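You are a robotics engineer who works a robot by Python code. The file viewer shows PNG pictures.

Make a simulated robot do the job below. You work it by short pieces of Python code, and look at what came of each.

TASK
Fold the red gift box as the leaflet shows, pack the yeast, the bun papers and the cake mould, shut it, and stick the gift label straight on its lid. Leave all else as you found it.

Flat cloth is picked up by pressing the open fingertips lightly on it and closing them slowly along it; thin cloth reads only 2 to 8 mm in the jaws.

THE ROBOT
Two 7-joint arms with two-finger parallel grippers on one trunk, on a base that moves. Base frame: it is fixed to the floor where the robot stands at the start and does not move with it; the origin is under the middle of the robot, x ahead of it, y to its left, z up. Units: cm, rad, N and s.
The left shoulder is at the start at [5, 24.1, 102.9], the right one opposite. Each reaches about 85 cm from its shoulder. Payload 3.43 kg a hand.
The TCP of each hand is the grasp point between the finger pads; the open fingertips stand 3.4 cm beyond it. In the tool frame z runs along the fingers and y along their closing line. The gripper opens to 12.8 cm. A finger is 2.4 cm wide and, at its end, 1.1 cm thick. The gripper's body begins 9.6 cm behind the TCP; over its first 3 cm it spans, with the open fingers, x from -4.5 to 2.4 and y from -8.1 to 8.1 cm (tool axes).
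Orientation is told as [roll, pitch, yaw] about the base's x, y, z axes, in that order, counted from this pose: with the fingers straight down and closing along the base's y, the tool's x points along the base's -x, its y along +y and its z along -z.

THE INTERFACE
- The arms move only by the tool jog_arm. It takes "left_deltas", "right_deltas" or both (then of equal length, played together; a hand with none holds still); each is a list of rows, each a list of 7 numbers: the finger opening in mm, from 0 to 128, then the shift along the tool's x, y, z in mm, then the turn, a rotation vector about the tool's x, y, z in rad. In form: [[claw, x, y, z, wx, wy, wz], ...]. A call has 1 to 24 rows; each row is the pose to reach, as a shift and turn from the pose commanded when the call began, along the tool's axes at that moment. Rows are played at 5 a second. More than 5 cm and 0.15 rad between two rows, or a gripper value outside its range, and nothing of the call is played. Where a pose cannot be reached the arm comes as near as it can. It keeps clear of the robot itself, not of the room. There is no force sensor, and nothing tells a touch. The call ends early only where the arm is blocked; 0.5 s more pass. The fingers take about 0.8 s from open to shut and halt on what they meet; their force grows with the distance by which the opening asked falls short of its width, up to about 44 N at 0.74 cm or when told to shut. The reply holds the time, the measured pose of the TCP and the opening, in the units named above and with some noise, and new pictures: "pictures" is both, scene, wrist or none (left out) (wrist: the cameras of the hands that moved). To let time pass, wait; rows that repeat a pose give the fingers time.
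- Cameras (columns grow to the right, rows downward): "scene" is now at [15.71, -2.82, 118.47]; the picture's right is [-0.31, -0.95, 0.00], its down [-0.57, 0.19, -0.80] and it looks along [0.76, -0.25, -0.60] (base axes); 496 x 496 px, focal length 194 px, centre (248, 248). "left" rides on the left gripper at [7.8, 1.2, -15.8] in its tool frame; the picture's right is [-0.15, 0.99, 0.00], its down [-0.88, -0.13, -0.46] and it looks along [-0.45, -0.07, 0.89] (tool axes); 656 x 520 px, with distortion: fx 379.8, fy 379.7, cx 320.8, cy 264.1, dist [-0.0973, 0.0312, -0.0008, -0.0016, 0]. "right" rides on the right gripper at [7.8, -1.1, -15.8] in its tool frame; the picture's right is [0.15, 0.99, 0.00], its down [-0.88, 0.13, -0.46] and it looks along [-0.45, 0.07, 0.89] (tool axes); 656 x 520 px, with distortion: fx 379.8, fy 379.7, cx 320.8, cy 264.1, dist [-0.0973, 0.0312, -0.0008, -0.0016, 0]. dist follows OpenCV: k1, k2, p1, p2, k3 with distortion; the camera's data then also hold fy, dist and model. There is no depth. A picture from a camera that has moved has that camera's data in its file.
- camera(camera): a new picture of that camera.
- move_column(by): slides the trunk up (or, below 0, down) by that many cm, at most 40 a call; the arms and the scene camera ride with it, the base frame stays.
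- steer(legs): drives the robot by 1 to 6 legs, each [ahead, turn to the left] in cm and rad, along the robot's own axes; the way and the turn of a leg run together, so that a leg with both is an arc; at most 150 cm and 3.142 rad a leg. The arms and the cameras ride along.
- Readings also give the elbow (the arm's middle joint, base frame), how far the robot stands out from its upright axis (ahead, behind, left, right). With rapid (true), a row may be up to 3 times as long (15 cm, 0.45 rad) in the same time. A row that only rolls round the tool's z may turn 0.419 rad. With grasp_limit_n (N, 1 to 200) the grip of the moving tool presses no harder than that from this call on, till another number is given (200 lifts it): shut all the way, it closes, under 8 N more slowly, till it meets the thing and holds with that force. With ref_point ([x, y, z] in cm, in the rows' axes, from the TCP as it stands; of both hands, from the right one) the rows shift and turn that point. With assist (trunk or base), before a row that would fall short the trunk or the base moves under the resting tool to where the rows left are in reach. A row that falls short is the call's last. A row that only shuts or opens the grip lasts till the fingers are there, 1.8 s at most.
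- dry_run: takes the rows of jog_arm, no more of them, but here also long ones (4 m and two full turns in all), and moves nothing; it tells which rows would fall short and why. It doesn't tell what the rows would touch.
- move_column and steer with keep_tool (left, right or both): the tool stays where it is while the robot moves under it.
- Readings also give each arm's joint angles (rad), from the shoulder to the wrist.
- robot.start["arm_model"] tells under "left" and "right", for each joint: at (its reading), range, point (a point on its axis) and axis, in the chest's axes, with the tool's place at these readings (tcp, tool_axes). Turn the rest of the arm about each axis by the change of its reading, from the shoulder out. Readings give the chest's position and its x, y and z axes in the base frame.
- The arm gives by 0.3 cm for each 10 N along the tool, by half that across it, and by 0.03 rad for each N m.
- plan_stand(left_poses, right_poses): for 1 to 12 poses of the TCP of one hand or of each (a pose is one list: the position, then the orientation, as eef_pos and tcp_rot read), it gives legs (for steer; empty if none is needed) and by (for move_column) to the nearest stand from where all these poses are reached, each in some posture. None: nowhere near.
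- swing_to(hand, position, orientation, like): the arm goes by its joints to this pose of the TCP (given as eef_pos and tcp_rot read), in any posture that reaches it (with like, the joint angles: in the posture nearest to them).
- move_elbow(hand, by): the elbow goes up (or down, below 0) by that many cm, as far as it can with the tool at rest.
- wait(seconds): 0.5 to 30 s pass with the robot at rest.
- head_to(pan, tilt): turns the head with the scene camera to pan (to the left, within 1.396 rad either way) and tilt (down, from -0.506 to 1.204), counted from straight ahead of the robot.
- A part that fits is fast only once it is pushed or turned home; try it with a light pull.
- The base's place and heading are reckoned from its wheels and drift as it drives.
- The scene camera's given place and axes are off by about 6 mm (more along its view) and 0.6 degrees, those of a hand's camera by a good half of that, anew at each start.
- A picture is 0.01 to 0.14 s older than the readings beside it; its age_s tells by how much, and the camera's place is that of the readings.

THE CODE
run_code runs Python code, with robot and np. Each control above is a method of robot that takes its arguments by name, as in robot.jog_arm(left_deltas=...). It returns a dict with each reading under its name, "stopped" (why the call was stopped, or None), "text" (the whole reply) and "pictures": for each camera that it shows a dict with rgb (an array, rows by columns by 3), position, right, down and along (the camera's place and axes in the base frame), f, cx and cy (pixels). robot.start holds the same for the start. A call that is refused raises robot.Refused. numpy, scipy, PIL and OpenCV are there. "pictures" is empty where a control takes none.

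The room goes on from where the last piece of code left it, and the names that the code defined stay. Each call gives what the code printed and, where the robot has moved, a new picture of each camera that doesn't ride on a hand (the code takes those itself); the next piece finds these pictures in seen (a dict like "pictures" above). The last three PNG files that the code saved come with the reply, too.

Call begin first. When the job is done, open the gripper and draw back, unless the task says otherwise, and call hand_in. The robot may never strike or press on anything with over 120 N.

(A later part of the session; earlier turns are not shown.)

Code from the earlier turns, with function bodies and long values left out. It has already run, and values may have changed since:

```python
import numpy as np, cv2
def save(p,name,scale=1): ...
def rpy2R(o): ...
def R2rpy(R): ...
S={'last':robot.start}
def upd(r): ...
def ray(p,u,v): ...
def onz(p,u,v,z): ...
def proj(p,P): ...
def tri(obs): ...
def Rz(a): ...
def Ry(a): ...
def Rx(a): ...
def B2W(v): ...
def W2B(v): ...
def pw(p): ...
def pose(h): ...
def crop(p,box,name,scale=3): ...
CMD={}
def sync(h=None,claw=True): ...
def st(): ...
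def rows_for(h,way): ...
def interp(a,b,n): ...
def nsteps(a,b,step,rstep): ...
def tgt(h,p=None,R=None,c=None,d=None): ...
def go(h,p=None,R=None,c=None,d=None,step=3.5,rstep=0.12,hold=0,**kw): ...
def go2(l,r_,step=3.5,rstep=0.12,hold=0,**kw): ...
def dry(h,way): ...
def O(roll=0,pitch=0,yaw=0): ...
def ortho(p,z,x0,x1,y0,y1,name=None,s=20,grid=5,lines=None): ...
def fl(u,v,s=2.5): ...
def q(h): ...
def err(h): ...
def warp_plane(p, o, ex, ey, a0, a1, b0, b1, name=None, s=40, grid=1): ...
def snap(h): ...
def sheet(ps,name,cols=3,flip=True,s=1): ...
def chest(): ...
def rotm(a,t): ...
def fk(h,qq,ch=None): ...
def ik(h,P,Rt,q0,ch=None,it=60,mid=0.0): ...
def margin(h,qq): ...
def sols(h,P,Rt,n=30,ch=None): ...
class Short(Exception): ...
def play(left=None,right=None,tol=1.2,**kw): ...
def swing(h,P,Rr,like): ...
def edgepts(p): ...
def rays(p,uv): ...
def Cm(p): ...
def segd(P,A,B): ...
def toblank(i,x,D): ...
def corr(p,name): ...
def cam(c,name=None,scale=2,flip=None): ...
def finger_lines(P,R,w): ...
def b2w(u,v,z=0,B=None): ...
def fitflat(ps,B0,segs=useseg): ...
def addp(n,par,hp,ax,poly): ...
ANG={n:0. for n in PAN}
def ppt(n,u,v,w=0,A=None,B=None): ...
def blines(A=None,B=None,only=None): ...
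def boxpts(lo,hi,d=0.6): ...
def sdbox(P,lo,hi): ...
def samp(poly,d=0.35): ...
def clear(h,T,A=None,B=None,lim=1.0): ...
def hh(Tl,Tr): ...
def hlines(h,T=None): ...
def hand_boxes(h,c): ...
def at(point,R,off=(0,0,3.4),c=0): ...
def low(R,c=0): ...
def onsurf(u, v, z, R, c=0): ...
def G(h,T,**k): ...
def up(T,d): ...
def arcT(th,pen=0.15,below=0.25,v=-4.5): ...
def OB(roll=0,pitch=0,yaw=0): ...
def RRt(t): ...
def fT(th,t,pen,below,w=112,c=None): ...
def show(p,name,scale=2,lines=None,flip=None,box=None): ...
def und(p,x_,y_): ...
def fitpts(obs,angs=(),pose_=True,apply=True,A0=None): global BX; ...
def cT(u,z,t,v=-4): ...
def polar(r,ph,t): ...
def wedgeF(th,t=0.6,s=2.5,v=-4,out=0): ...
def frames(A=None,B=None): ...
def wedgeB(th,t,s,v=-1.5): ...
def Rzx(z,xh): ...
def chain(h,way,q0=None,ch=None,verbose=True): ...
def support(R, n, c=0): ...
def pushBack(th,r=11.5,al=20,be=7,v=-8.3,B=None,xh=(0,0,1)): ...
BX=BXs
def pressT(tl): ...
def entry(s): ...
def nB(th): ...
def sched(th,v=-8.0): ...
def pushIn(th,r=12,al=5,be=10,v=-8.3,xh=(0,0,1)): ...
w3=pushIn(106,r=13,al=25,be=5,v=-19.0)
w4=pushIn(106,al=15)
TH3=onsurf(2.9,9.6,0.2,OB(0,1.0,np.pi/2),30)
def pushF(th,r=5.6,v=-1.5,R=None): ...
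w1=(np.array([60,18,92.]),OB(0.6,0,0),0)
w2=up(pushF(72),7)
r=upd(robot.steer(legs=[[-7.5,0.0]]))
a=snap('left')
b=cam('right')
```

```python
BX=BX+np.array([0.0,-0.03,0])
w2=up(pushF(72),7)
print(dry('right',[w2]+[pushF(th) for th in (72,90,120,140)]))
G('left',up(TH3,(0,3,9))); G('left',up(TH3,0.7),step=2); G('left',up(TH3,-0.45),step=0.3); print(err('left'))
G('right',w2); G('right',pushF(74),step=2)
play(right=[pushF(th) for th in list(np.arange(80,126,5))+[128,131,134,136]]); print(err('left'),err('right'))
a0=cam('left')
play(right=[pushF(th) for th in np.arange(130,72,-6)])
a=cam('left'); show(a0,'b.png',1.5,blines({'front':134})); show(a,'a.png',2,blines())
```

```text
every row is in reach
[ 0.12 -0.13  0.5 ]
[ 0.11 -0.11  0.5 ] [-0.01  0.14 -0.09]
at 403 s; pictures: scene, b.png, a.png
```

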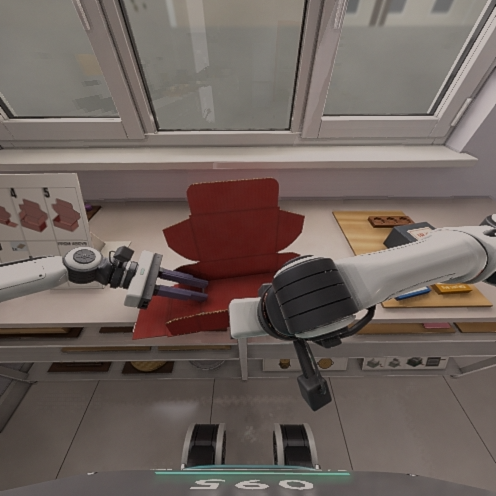

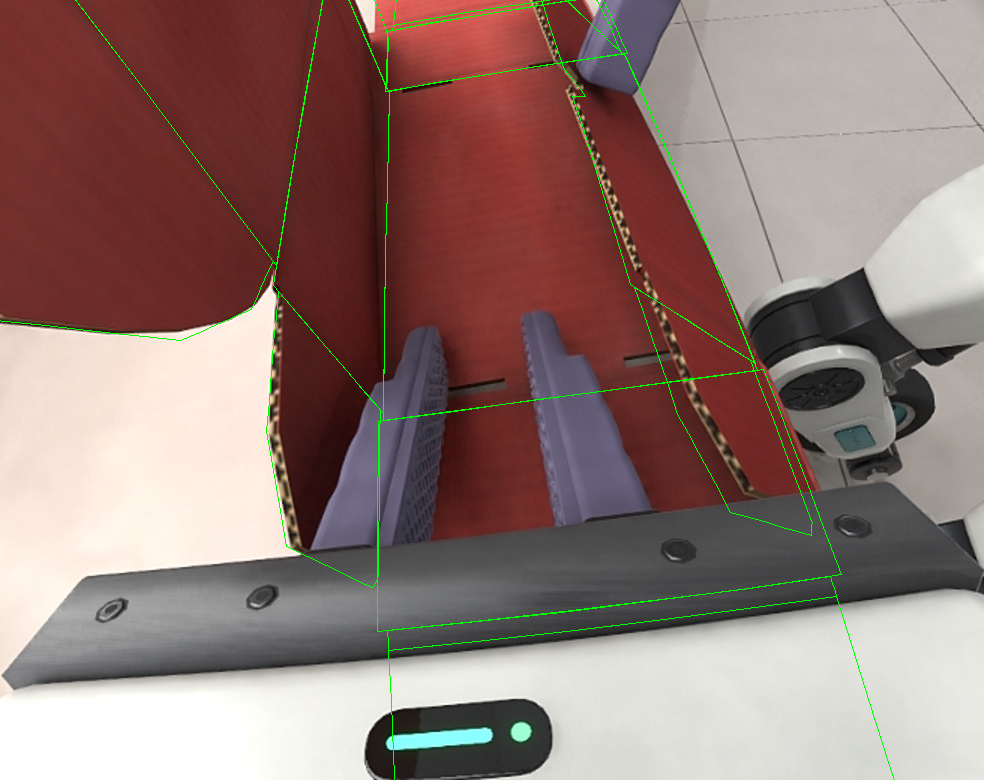

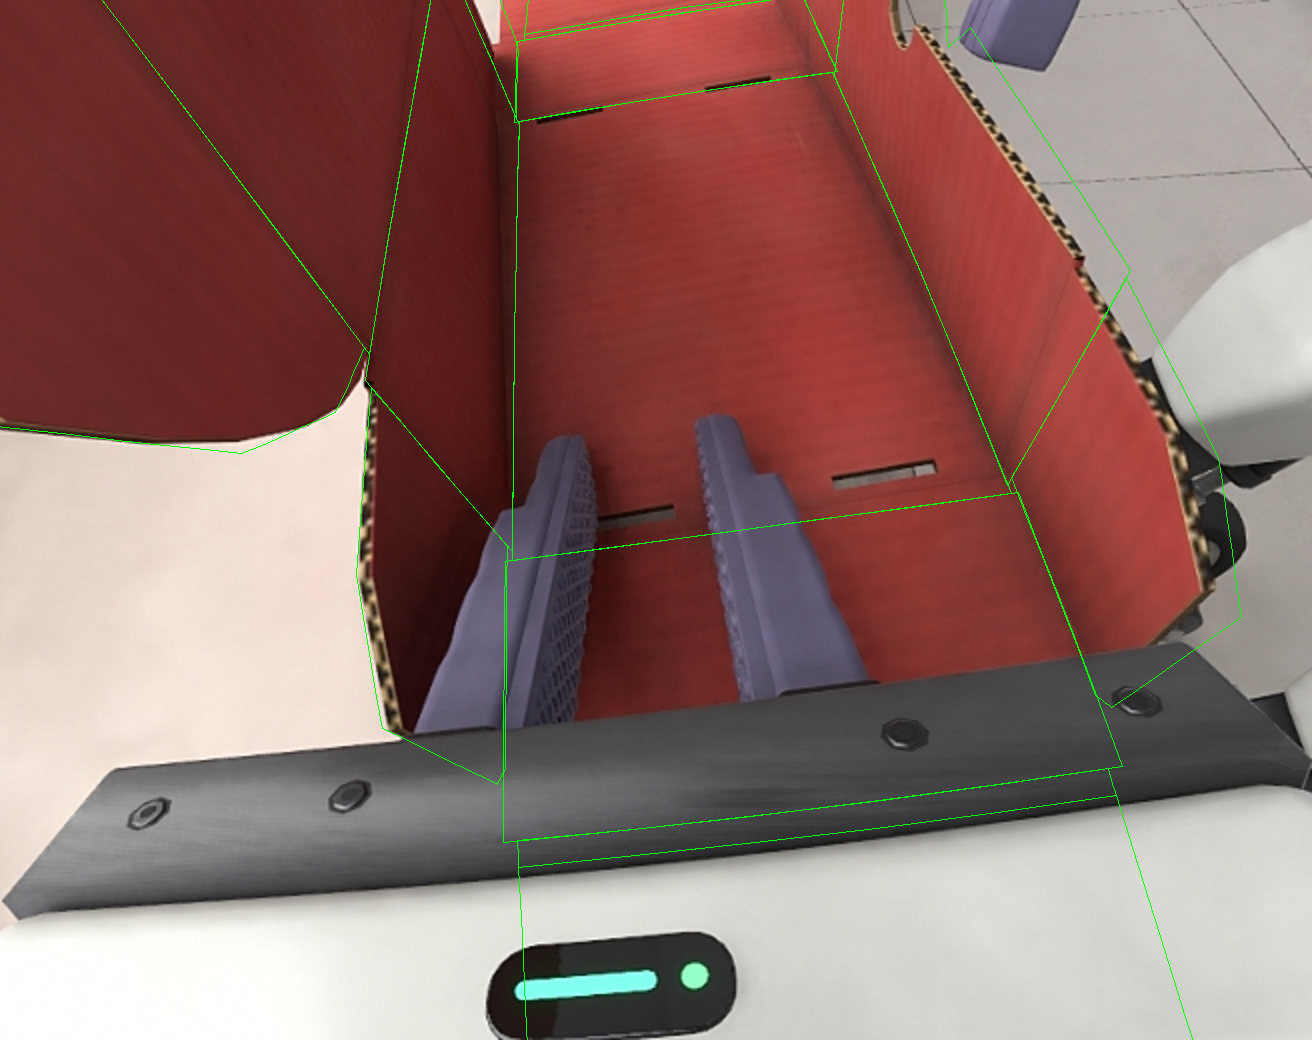

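```python
fitpts([(a,'base',3.75,-10.68,570,116),(a,'base',-3.75,-10.68,738,84),(a,'base',2.25,10.68,674,511),(a,'base',-3.75,10.68,884,475),(a,'back',14.75,11.05,367,382),(a,'front',-14.7,11.05,1079,260),(a,'front',-14.7,1.1,921,29)],['back','front'],A0={'front':95})
def contactT(name,u,v,R,A=None,face=-1,c=0,gap=0.1):
    # tip centre opposite panel point (u,v); leading fingertip corner touches the outer (face=-1) or inner (face=+1) side
    F=frames(A)[name]; C=F[0]@np.array([u,v,0.])+F[1]; n=-face*F[0][:,2]
    k=support(R,n,c); P=C-R@np.array([0,0,3.4]); P=P-n*((R@(k-[0,0,3.4]))@n+gap)
    return (P,R,c)
def dirR(az,el,xh=(-1,0,0)):
    # az: direction the fingers point, in the box frame; el: degrees below level
    az,el=np.radians([az,el]); return Rz(BX[2])@Rzx((np.cos(az)*np.cos(el),np.sin(az)*np.cos(el),-np.sin(el)),xh)
def backEar(ph,n='R',face=-1):
    s=-1 if n=='R' else 1
    R=dirR(-s*np.interp(ph,[0,40,100],[102,97,70]),np.interp(ph,[0,40,100],[36,38,52]))
    return contactT('be'+n,10.3,s*(11.05+np.interp(ph,[0,60],[4.2,4.7])),R,{'be'+n:ph},face)
def frontEar(ph,n='R',face=-1):
    s=-1 if n=='R' else 1
    R=OB(-s*0.12,-0.12*np.cos(np.radians(ph)),0)
    return contactT('fe'+n,-10.4,s*(11.05+4.6),R,{'fe'+n:ph},face)
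for ph in (-12,0,20,45,70,100,120,138):
    T=backEar(ph); print(ph,T[0],clear('right',T,{'beR':max(ph,0)},lim=1.6),hh(CMD['left'],T))
for ph in (-12,0,45,70,100,138):
    T=frontEar(ph); print(ph,T[0],clear('right',T,{'beR':92,'feR':max(ph,0)},lim=1.6),hh(CMD['left'],T))
T=backEar(-15); Tpre=up(T,-5*T[1][:,2])
print(clear('right',Tpre,lim=3),dry('right',[up(Tpre,(-4,-3,8)),Tpre]+[backEar(p_) for p_ in (-15,0,45,90,138)]))
```

```text
B [63.587, 33.179, 0.152] {'back': np.float64(82.4), 'front': np.float64(92.6)} res [0.13 0.18 0.04 0.08 0.02 0.08 0.18]
-12 [76.36 17.35 78.99] {'beR': ('f+', 0.78)} (23.76, 'f-', 'f+')
0 [75.67 16.88 79.09] {'beR': ('f+', 0.03)} (24.02, 'f-', 'f+')
20 [74.16 16.23 79.33] {'beR': ('f+', 0.06)} (24.26, 'f-', 'f+')
45 [71.8  16.27 79.71] {'beR': ('f+', 0.04)} (23.8, 'f-', 'f+')
70 [69.33 17.57 80.2 ] {'beR': ('f+', 0.06)} (22.41, 'f-', 'f+')
100 [67.6  20.44 80.58] {'beR': ('f+', 0.02)} (19.59, 'f+', 'f+')
120 [67.48 21.88 80.57] {'beR': ('f+', 0.05)} (18.18, 'f+', 'f+')
138 [67.81 23.26 80.5 ] {'beR': ('f+', 0.04)} (16.86, 'f-', 'f+')
-12 [56.29 16.24 80.86] {'feR': ('f-', 1.14)} (24.96, 'f+', 'f+')
0 [57.45 16.   80.81] {'feR': ('f-', 0.03)} (24.99, 'f+', 'f+')
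45 [60.86 16.66 80.67] {'feR': ('f+', 0.01)} (24.07, 'f+', 'f+')
70 [62.52 18.38 80.6 ] {'feR': ('f+', 0.0)} (22.41, 'f+', 'f+')
100 [63.31 20.98 80.55] {'feR': ('f+', 0.02), 'beR': ('f+', 1.58)} (19.89, 'f+', 'f+')
138 [62.7  23.75 80.56] {'feR': ('f+', 0.01)} (17.1, 'f+', 'f+')
{'beR': ('f+', 1.84)} right hand would fall short: row 2, 3, 4 (row 2: joint 6, 7 at its end (1 is at the shoulder); short by 9.1 cm and 0.0 rad; another posture of the arm reaches the last pose; with assist the robot looks for a place from which the rows are in reach)
at 403 s; pictures: scene
```

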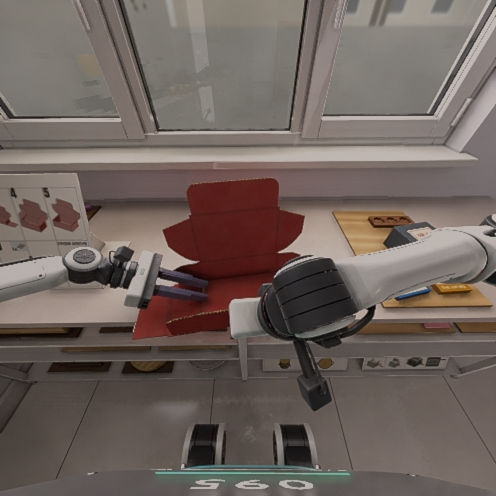

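```python
def backEar(ph,n='R',face=-1,xh=(0,0,1)):
    s=-1 if n=='R' else 1
    R=dirR(-s*np.interp(ph,[0,40,100],[94,90,70]),np.interp(ph,[0,40,100],[34,38,50]),xh)
    return contactT('be'+n,10.3,s*(11.05+np.interp(ph,[0,60],[4.2,4.7])),R,{'be'+n:ph},face)
for ph in (-15,0,20,45,70,100,138):
    T=backEar(ph); print(ph,T[0],clear('right',T,{'beR':max(ph,0)},lim=1.6),hh(CMD['left'],T))
T=backEar(-17); Tpre=up(T,-5*T[1][:,2]); w0=up(Tpre,(-8,-2,6))
print(clear('right',Tpre,lim=3),dry('right',[w0,Tpre]+[backEar(p_) for p_ in (-17,0,45,90,138)]))
```

```text
-15 [76.05 17.26 78.88] {'beR': ('F-', 0.53)} (23.59, 'f-', 'f-')
0 [75.28 16.69 78.99] {'beR': ('f-', -0.05)} (23.95, 'f-', 'f-')
20 [73.81 16.11 79.28] {'beR': ('f-', 0.06)} (24.21, 'f-', 'f-')
45 [71.53 16.2  79.7 ] {'beR': ('f-', 0.09)} (23.8, 'f-', 'f-')
70 [69.22 17.46 80.15] {'beR': ('f-', 0.03)} (22.32, 'f-', 'f-')
100 [67.58 20.18 80.51] {'beR': ('f-', 0.0)} (19.61, 'f-', 'f-')
138 [67.81 23.19 80.42] {'beR': ('f+', 0.03), 'wingR': ('body', 1.25)} (16.64, 'f-', 'f-')
{'beR': ('f-', 1.36)} every row is in reach
at 403 s; pictures: scene
```

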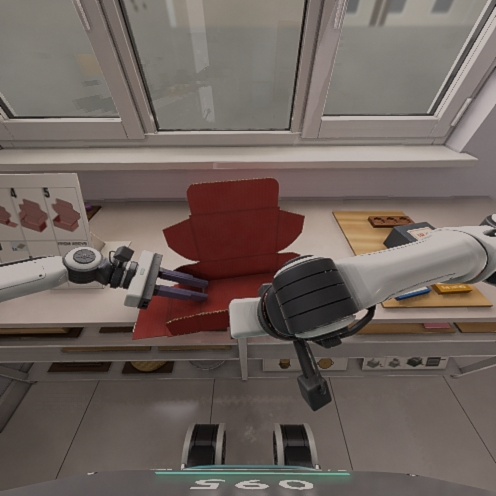

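```python
def pathclear(h,way,A=None,lim=0.5,start=None):
    cur=start or CMD[h]; worst=(9,None); o='left' if h=='right' else 'right'; wh=(99,)
    for i,w_ in enumerate(way):
        for T in interp(cur,w_,nsteps(cur,w_,1.5,0.12)):
            c_=clear(h,T,A,lim=2)
            for k,v_ in c_.items():
                if v_[1]<worst[0]: worst=(v_[1],k,v_[0],i)
            d_=hh(CMD[o],T) if h=='right' else hh(T,CMD[o])
            if d_[0]<wh[0]: wh=d_+(i,)
        cur=w_
    return worst,wh
def via(h,way,A=None,lim=0.3,step=3,**k):
    pc=pathclear(h,way,A)
    if pc[0][0]<lim or pc[1][0]<1.5: print('NOT CLEAR',pc); raise Short()
    pts=[];cur=CMD[h]
    for w_ in way: pts+=interp(cur,w_,nsteps(cur,w_,step,0.12)); cur=w_
    sub=pts if len(pts)<=24 else [pts[i] for i in np.linspace(0,len(pts)-1,24).round().astype(int)]
    t=dry(h,sub)
    if 'every row' not in t: print('DRY',t); raise Short()
    for w_ in way: G(h,w_,step=step,**k)
via('right',[up(CMD['right'],(0,-1,8)),(np.array([60,13,90.]),dirR(80,55,(-0.7,0.5,0.5)),0),w0,Tpre,backEar(-17)])
b0=cam('right')
play(right=[backEar(p_) for p_ in np.arange(-10,71,8)]); b1=cam('right'); print(err('right'))
play(right=[backEar(p_) for p_ in list(np.arange(78,135,8))+[138]]); b2=cam('right'); print(err('right'))
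play(right=[backEar(p_) for p_ in np.arange(130,65,-8)]); b=cam('right'); a=cam('left')
sheet([b0,b1,b2,b],'b.png',2,flip=False); show(b,'a.png',2,blines({'beR':90}))
```

```text
[-0.11 -0.   -0.24]
[-0.03  0.05  0.09]
at 418 s; pictures: scene, b.png, a.png
```

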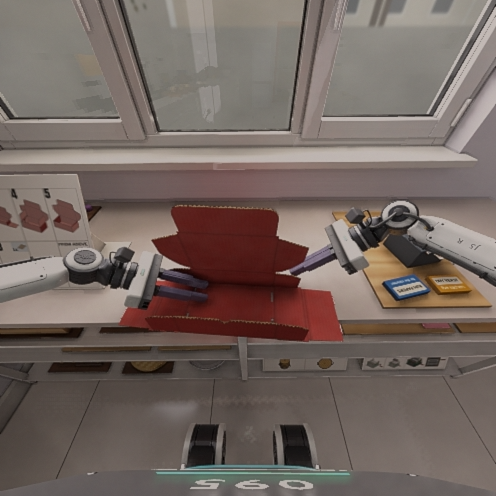

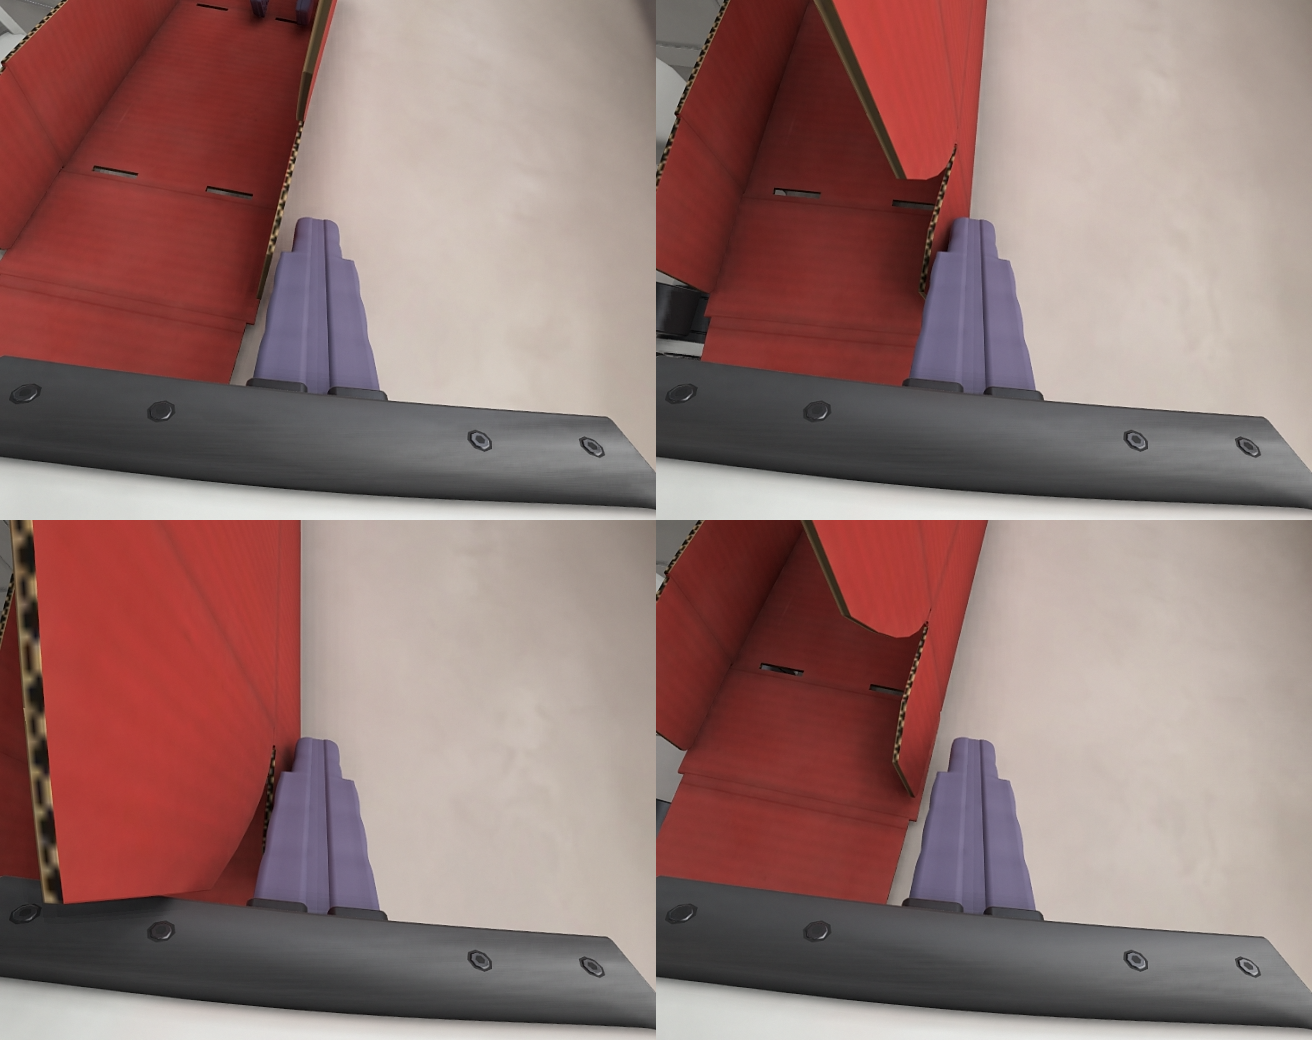

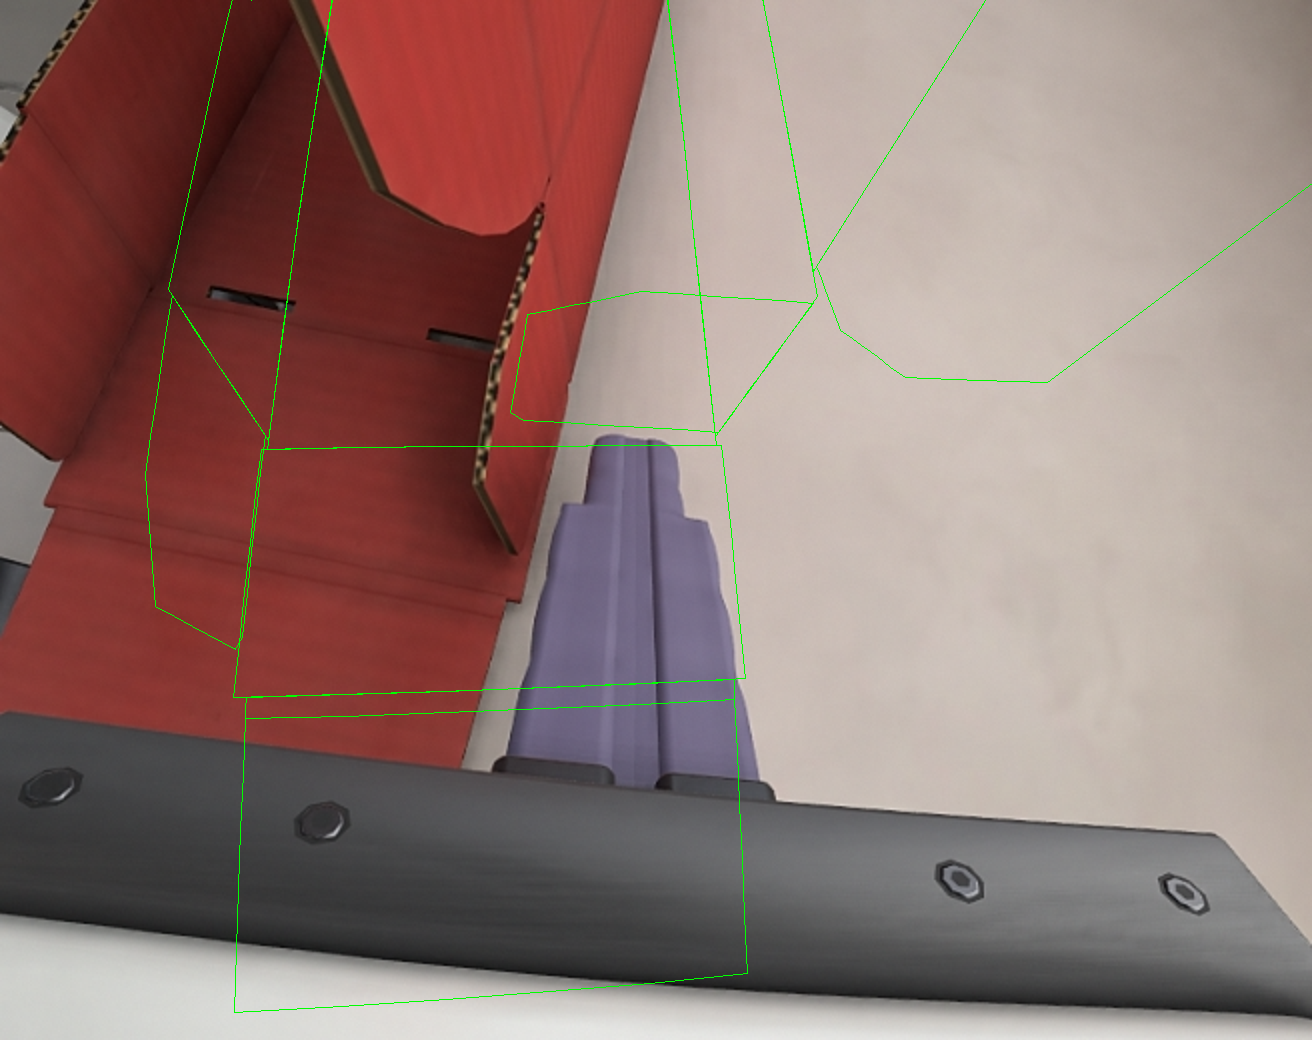

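```python
show(b,'a.png',2); show(a,'b.png',2); ps=cam('scene'); show(ps,'c.png',4,box=(110,170,380,370))
```

```text
at 418 s; pictures: a.png, b.png, c.png
```

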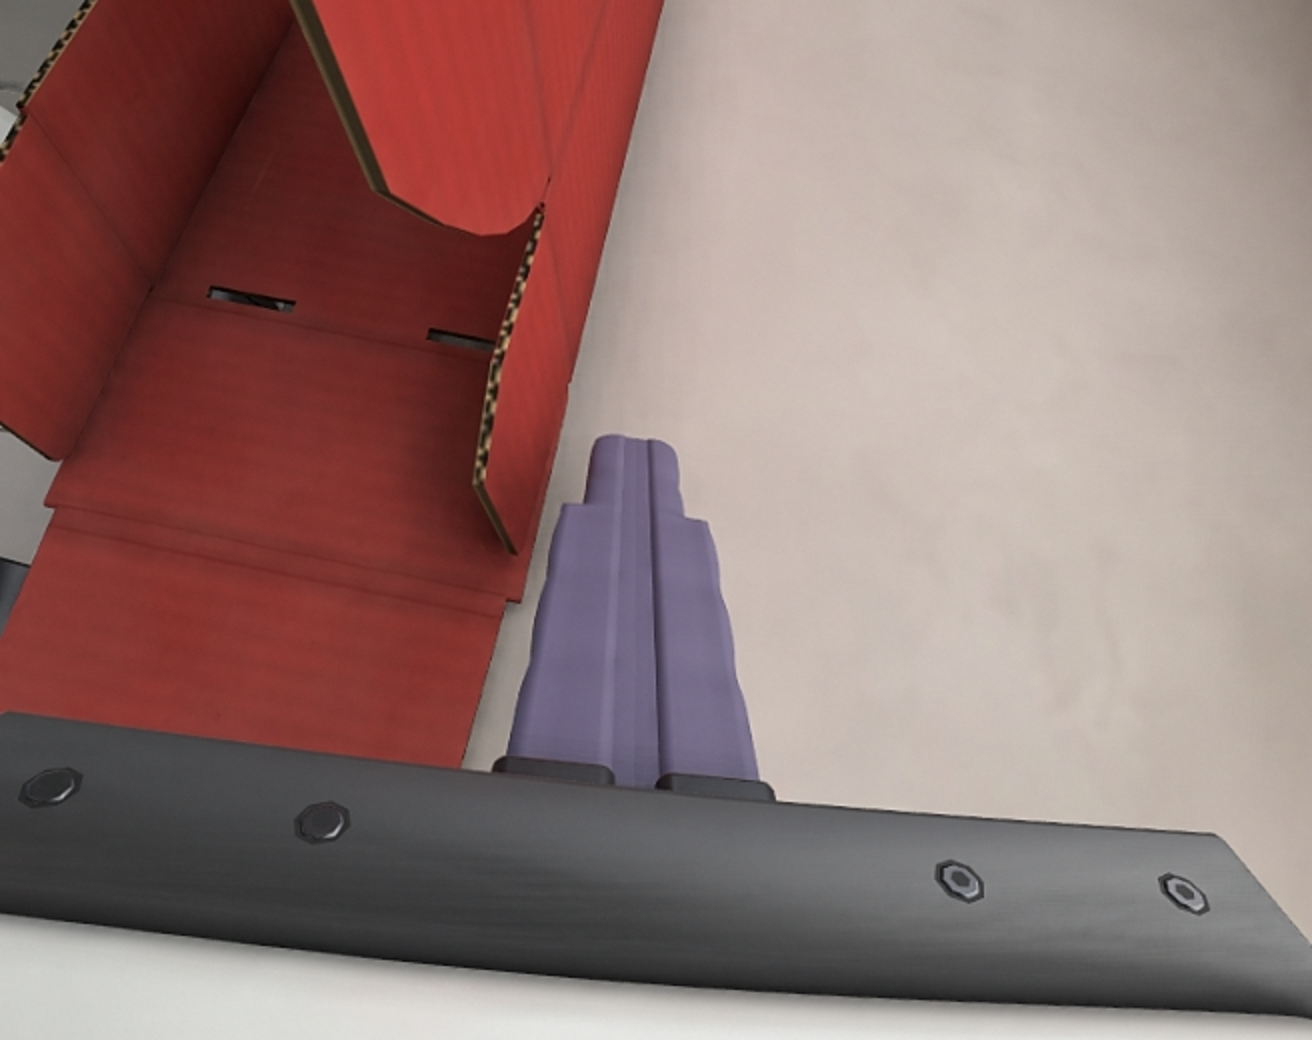

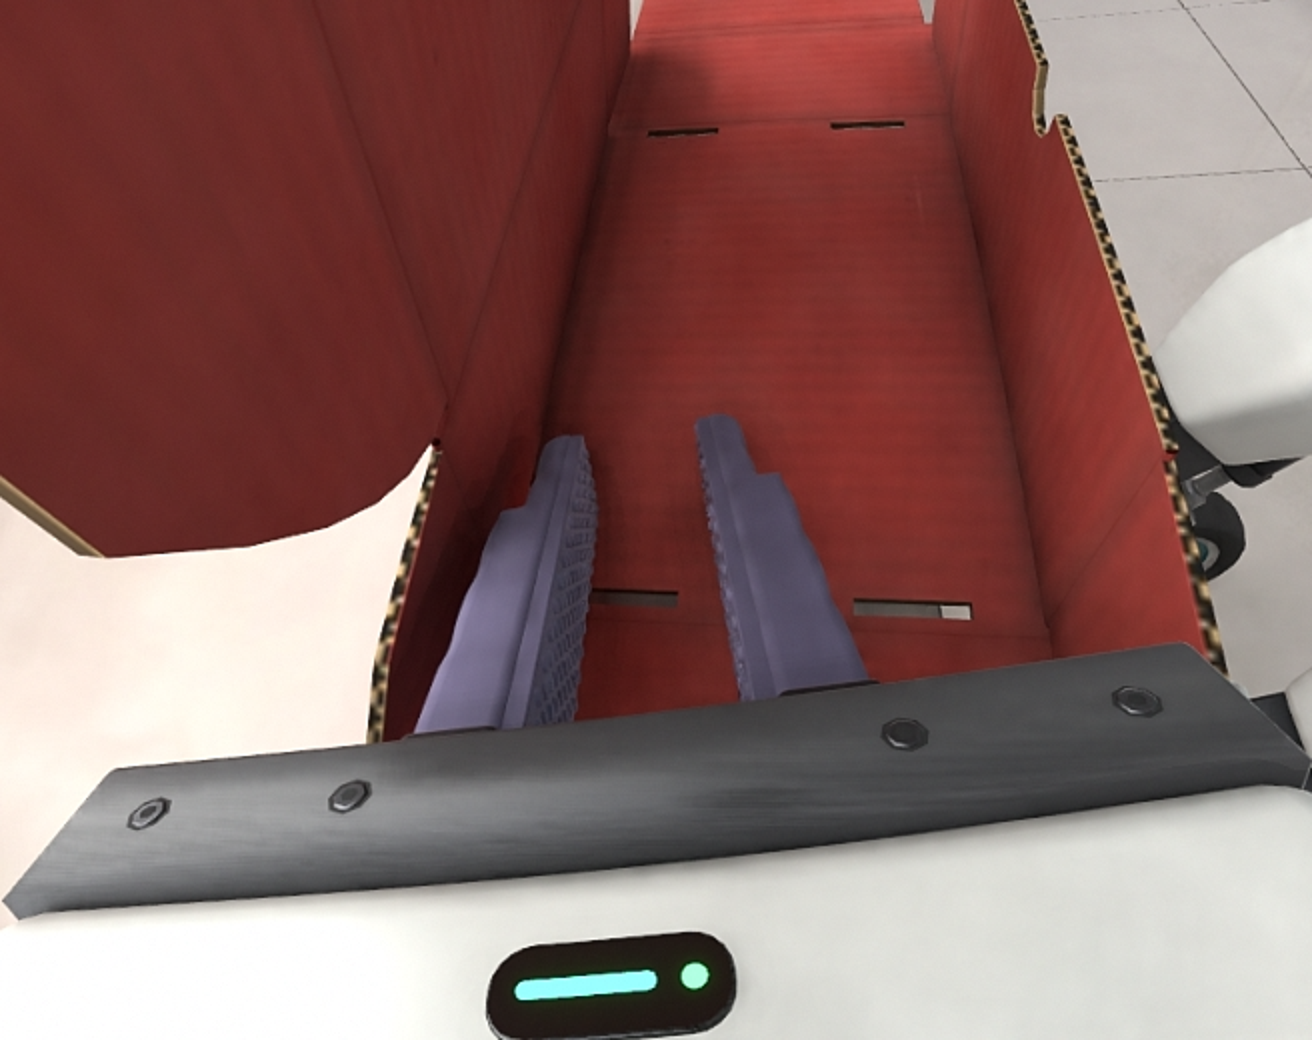

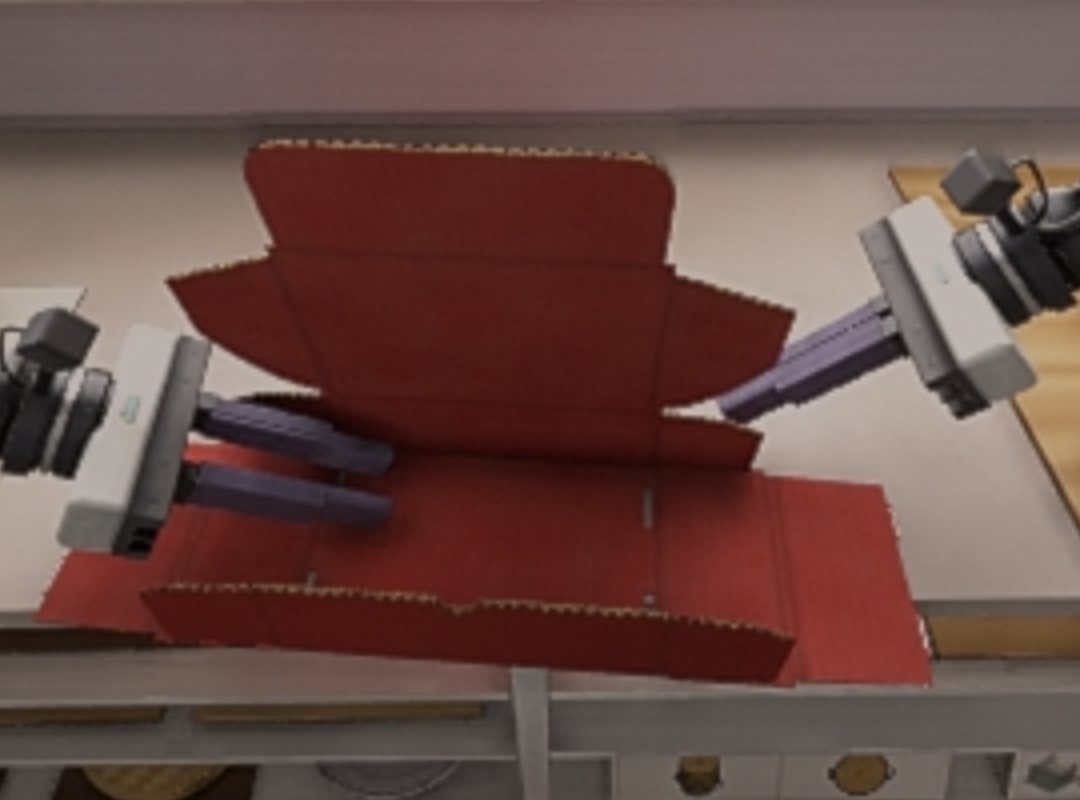

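```python
fitpts([(a,'base',3.75,-10.68,683,132),(a,'base',-3.75,-10.68,867,125),(a,'base',2.25,10.68,677,600),(a,'base',-3.75,10.68,912,608),(a,'back',14.75,11.05,436,443),(a,'front',-14.7,11.05,1171,456),(a,'front',-14.7,1.1,1063,118),
 (b,'base',-3.75,-10.68,251,299),(b,'back',14.75,-11.05,542,205),(b,'beR',12.9,-17.8,478,486),(b,'beR',7.9,-17.8,514,551),(b,'wingR',20.8,-16.9,382,193),(ps,'lid',28.9,10.3,268,246),(ps,'lid',28.9,-10.3,675,266),(ps,'wingR',25.8,-16.9,795,312),(ps,'wingL',25.8,16.9,167,282),(a,'beL',14.2,15.3,378,665)],
 ['back','front','lid','beR','wingR','wingL','beL'],A0={'back':100})
show(b,'a.png',2,blines())
```

```text
B [60.983, 36.441, -0.08] {'back': np.float64(95.8), 'front': np.float64(91.7), 'lid': np.float64(1.1), 'beR': np.float64(0.9), 'wingR': np.float64(0.8), 'wingL': np.float64(0.7), 'beL': np.float64(-0.6)} res [0.21 0.21 0.04 0.11 0.1  0.09 0.1  0.16 0.07 0.05 0.19 0.13 0.26 0.08
 0.18 0.42 0.1 ]
at 418 s; pictures: a.png
```

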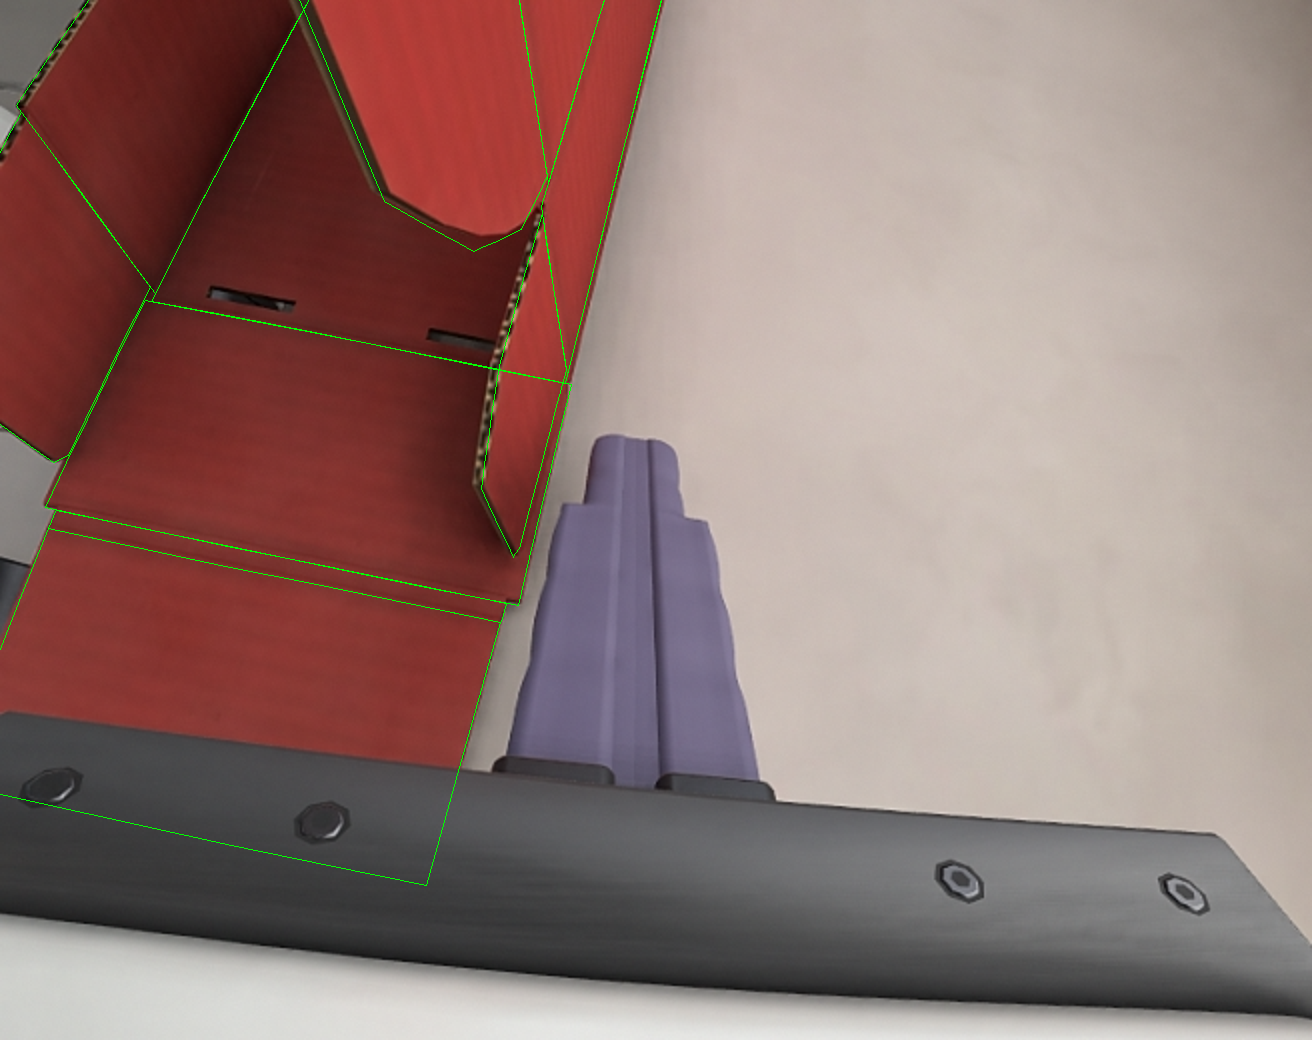

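```python
def fork(name,u,v,d,xh,A=None,c=4,back=0):
    F=frames(A)[name]; R=F[0]@Rzx(tuple(d)+(0,),tuple(xh)+(0,)); C=F[0]@np.array([u,v,0.])+F[1]
    return (C-R@np.array([0,0,3.4+back]),R,c)
def forkBE(ph,n='R',wall=89,c=4,back=0,eps=None):
    s=-1 if n=='R' else 1; e=np.radians(np.interp(ph,[20,70],[36,43]) if eps is None else eps)
    r=np.interp(ph,[60,130],[2.4,3.0])
    return fork('be'+n,7.1+2.7,s*(11.05+r),(-np.sin(e),-s*np.cos(e)),(1,0),{'be'+n:ph,'back':wall},c,back)
for ph in (0,30,60,90,115,138):
    T=forkBE(ph); print(ph,T[0],T[0]-23.6*T[1][:,2],clear('right',T,{'beR':ph,'back':89},lim=2),hh(CMD['left'],T))
print(dry('right',[forkBE(p_) for p_ in np.arange(0,139,12)]+[forkBE(138)]))
```

```text
0 [66.84 19.72 78.8 ] [65.55  0.66 92.67] {'back': ('f+', 1.61), 'beR': ('f-', 0.1), 'sideR': ('f+', 1.63), 'table': ('f+', 1.81)} (19.48, 'f+', 'f-')
30 [64.36 20.65 78.91] [53.96  5.2  93.4 ] {'back': ('f-', 1.58), 'beR': ('f-', 0.1), 'sideR': ('f+', 1.65), 'table': ('f+', 1.85)} (18.48, 'f+', 'f-')
60 [62.79 22.73 79.13] [47.13 15.14 95.06] {'base': ('f-', 1.77), 'back': ('f+', 1.52), 'feR': ('body', 1.25), 'beR': ('f+', 0.1), 'sideR': ('f+', 1.74), 'table': ('f+', 1.94)} (17.36, 'f+', 'f-')
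90 [62.13 25.26 79.21] [45.21 26.63 95.6 ] {'base': ('f+', 1.78), 'front': ('body', 1.35), 'back': ('f-', 1.74), 'feR': ('body', 1.49), 'beR': ('f-', 0.1), 'sideR': ('f+', 1.78), 'table': ('f+', 1.98)} (15.25, 'f+', 'body')
115 [62.6 27.5 79.2] [47.88 36.   95.57] {'base': ('f-', 1.78), 'front': ('body', 0.82), 'back': ('f-', 1.21), 'beR': ('f+', 0.1), 'sideR': ('f+', 1.91), 'table': ('f-', 1.97)} (9.44, 'f+', 'body')
138 [63.93 29.21 79.18] [53.73 42.9  95.48] {'base': ('f-', 1.75), 'front': ('body', 0.83), 'back': ('f-', 0.4), 'beR': ('f-', 0.1), 'table': ('f-', 1.95)} (6.27, 'f+', 'body')
every row is in reach
at 418 s; pictures: scene
```

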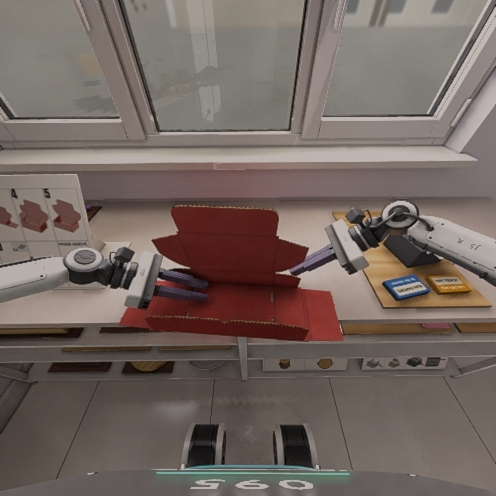

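```python
def forkBE(ph,n='R',wall=89,c=4,back=0,eps=None):
    s=-1 if n=='R' else 1; e=np.radians(np.interp(ph,[20,70,100],[36,44,46]) if eps is None else eps)
    r=np.interp(ph,[60,130],[2.5,3.2])
    return fork('be'+n,7.1+2.7,s*(11.05+r),(-np.sin(e),-s*np.cos(e)),(1,0),{'be'+n:ph,'back':wall},c,back)
T=CMD['right']
via('right',[up(T,-5*T[1][:,2]),forkBE(0,wall=95.8,c=22,back=7.5),forkBE(0,wall=95.8,c=22)],step=1.5)
b0=cam('right')
go('right',c=4,hold=3); print(S['last']['right_gripper_width'],err('right'))
play(right=[forkBE(0,wall=w_) for w_ in (93,90,89)]+[forkBE(p_) for p_ in np.arange(6,61,6)]); print(S['last']['right_gripper_width'],err('right'),err('left'))
b=cam('right');a=cam('left'); sheet([b0,b,a],'a.png',2,flip=False)
```

```text
0.44 [-0.17  0.09 -0.38]
0.43 [-0.08  0.07 -0.19] [ 0.12 -0.11  0.5 ]
at 426 s; pictures: scene, a.png
```

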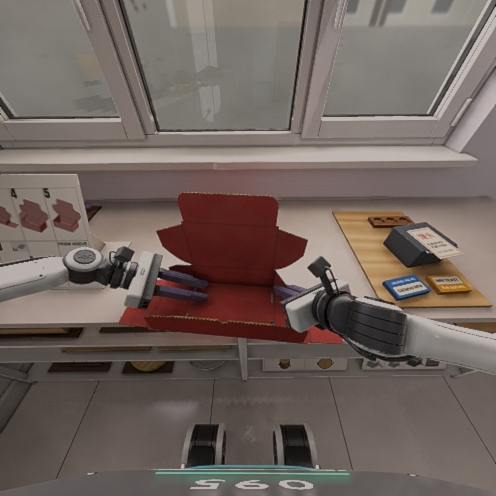

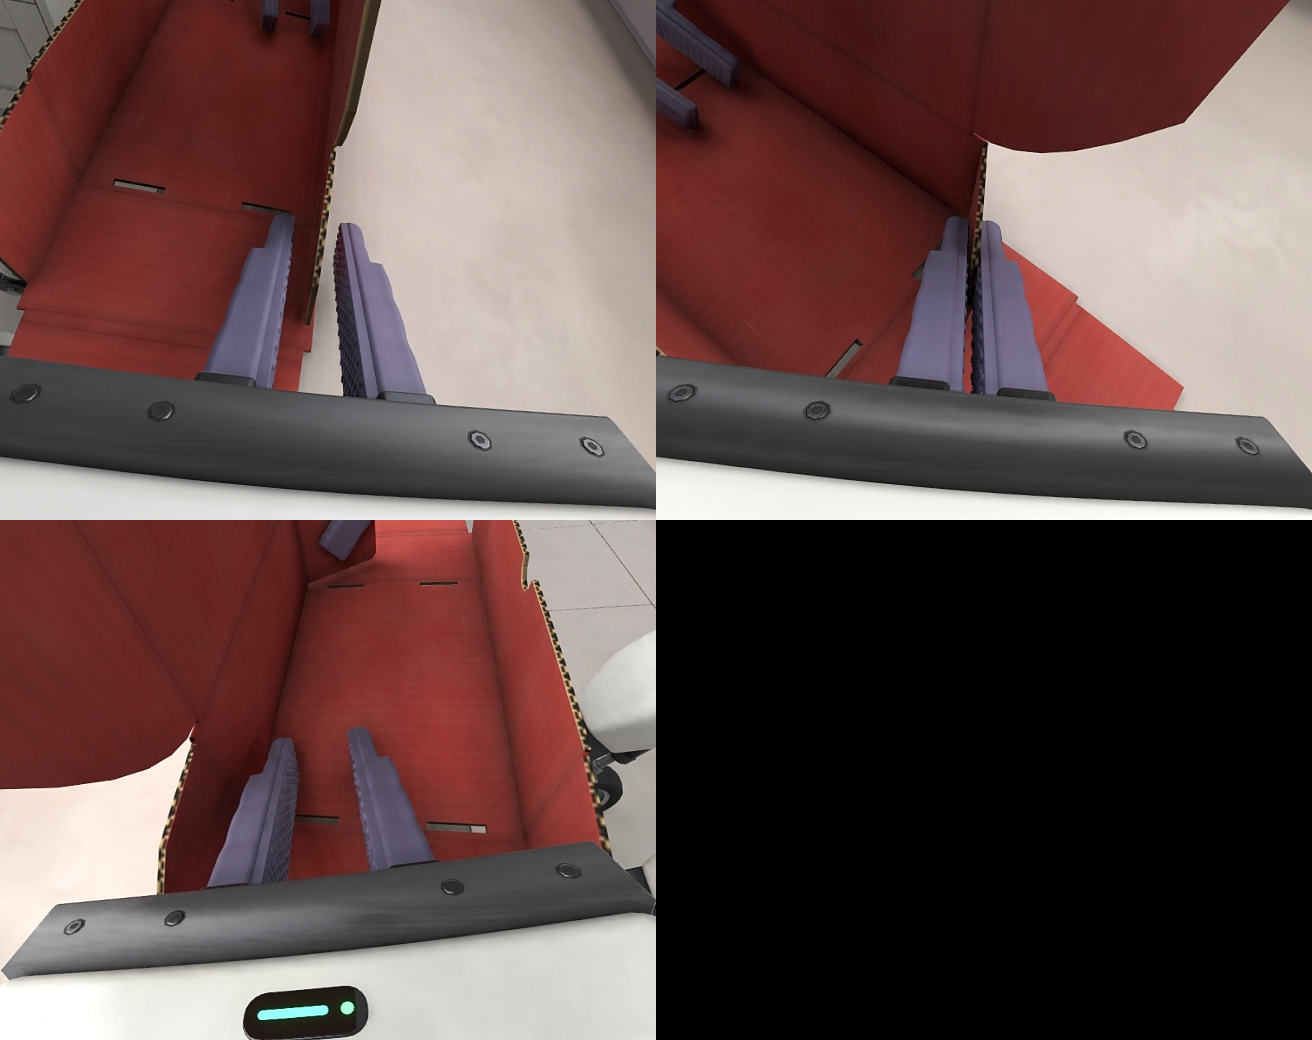

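```python
play(right=[forkBE(p_) for p_ in list(np.arange(66,133,6))+[136,139,139]]); print(S['last']['right_gripper_width'],err('right'),err('left'))
b0=cam('right');a0=cam('left')
play(right=[forkBE(p_) for p_ in np.arange(132,89,-6)])
go('right',c=25,hold=4)
b=cam('right');a=cam('left'); sheet([b0,a0],'c.png',2,flip=False); show(b,'a.png',2,blines({'back':89,'beR':90},only=['base','back','beR'])); show(a,'b.png',2,blines({'back':89,'beR':90}))
```

```text
0.43 [-0.05  0.   -0.22] [ 0.12 -0.11  0.5 ]
at 433 s; pictures: scene, c.png, a.png, b.png
```

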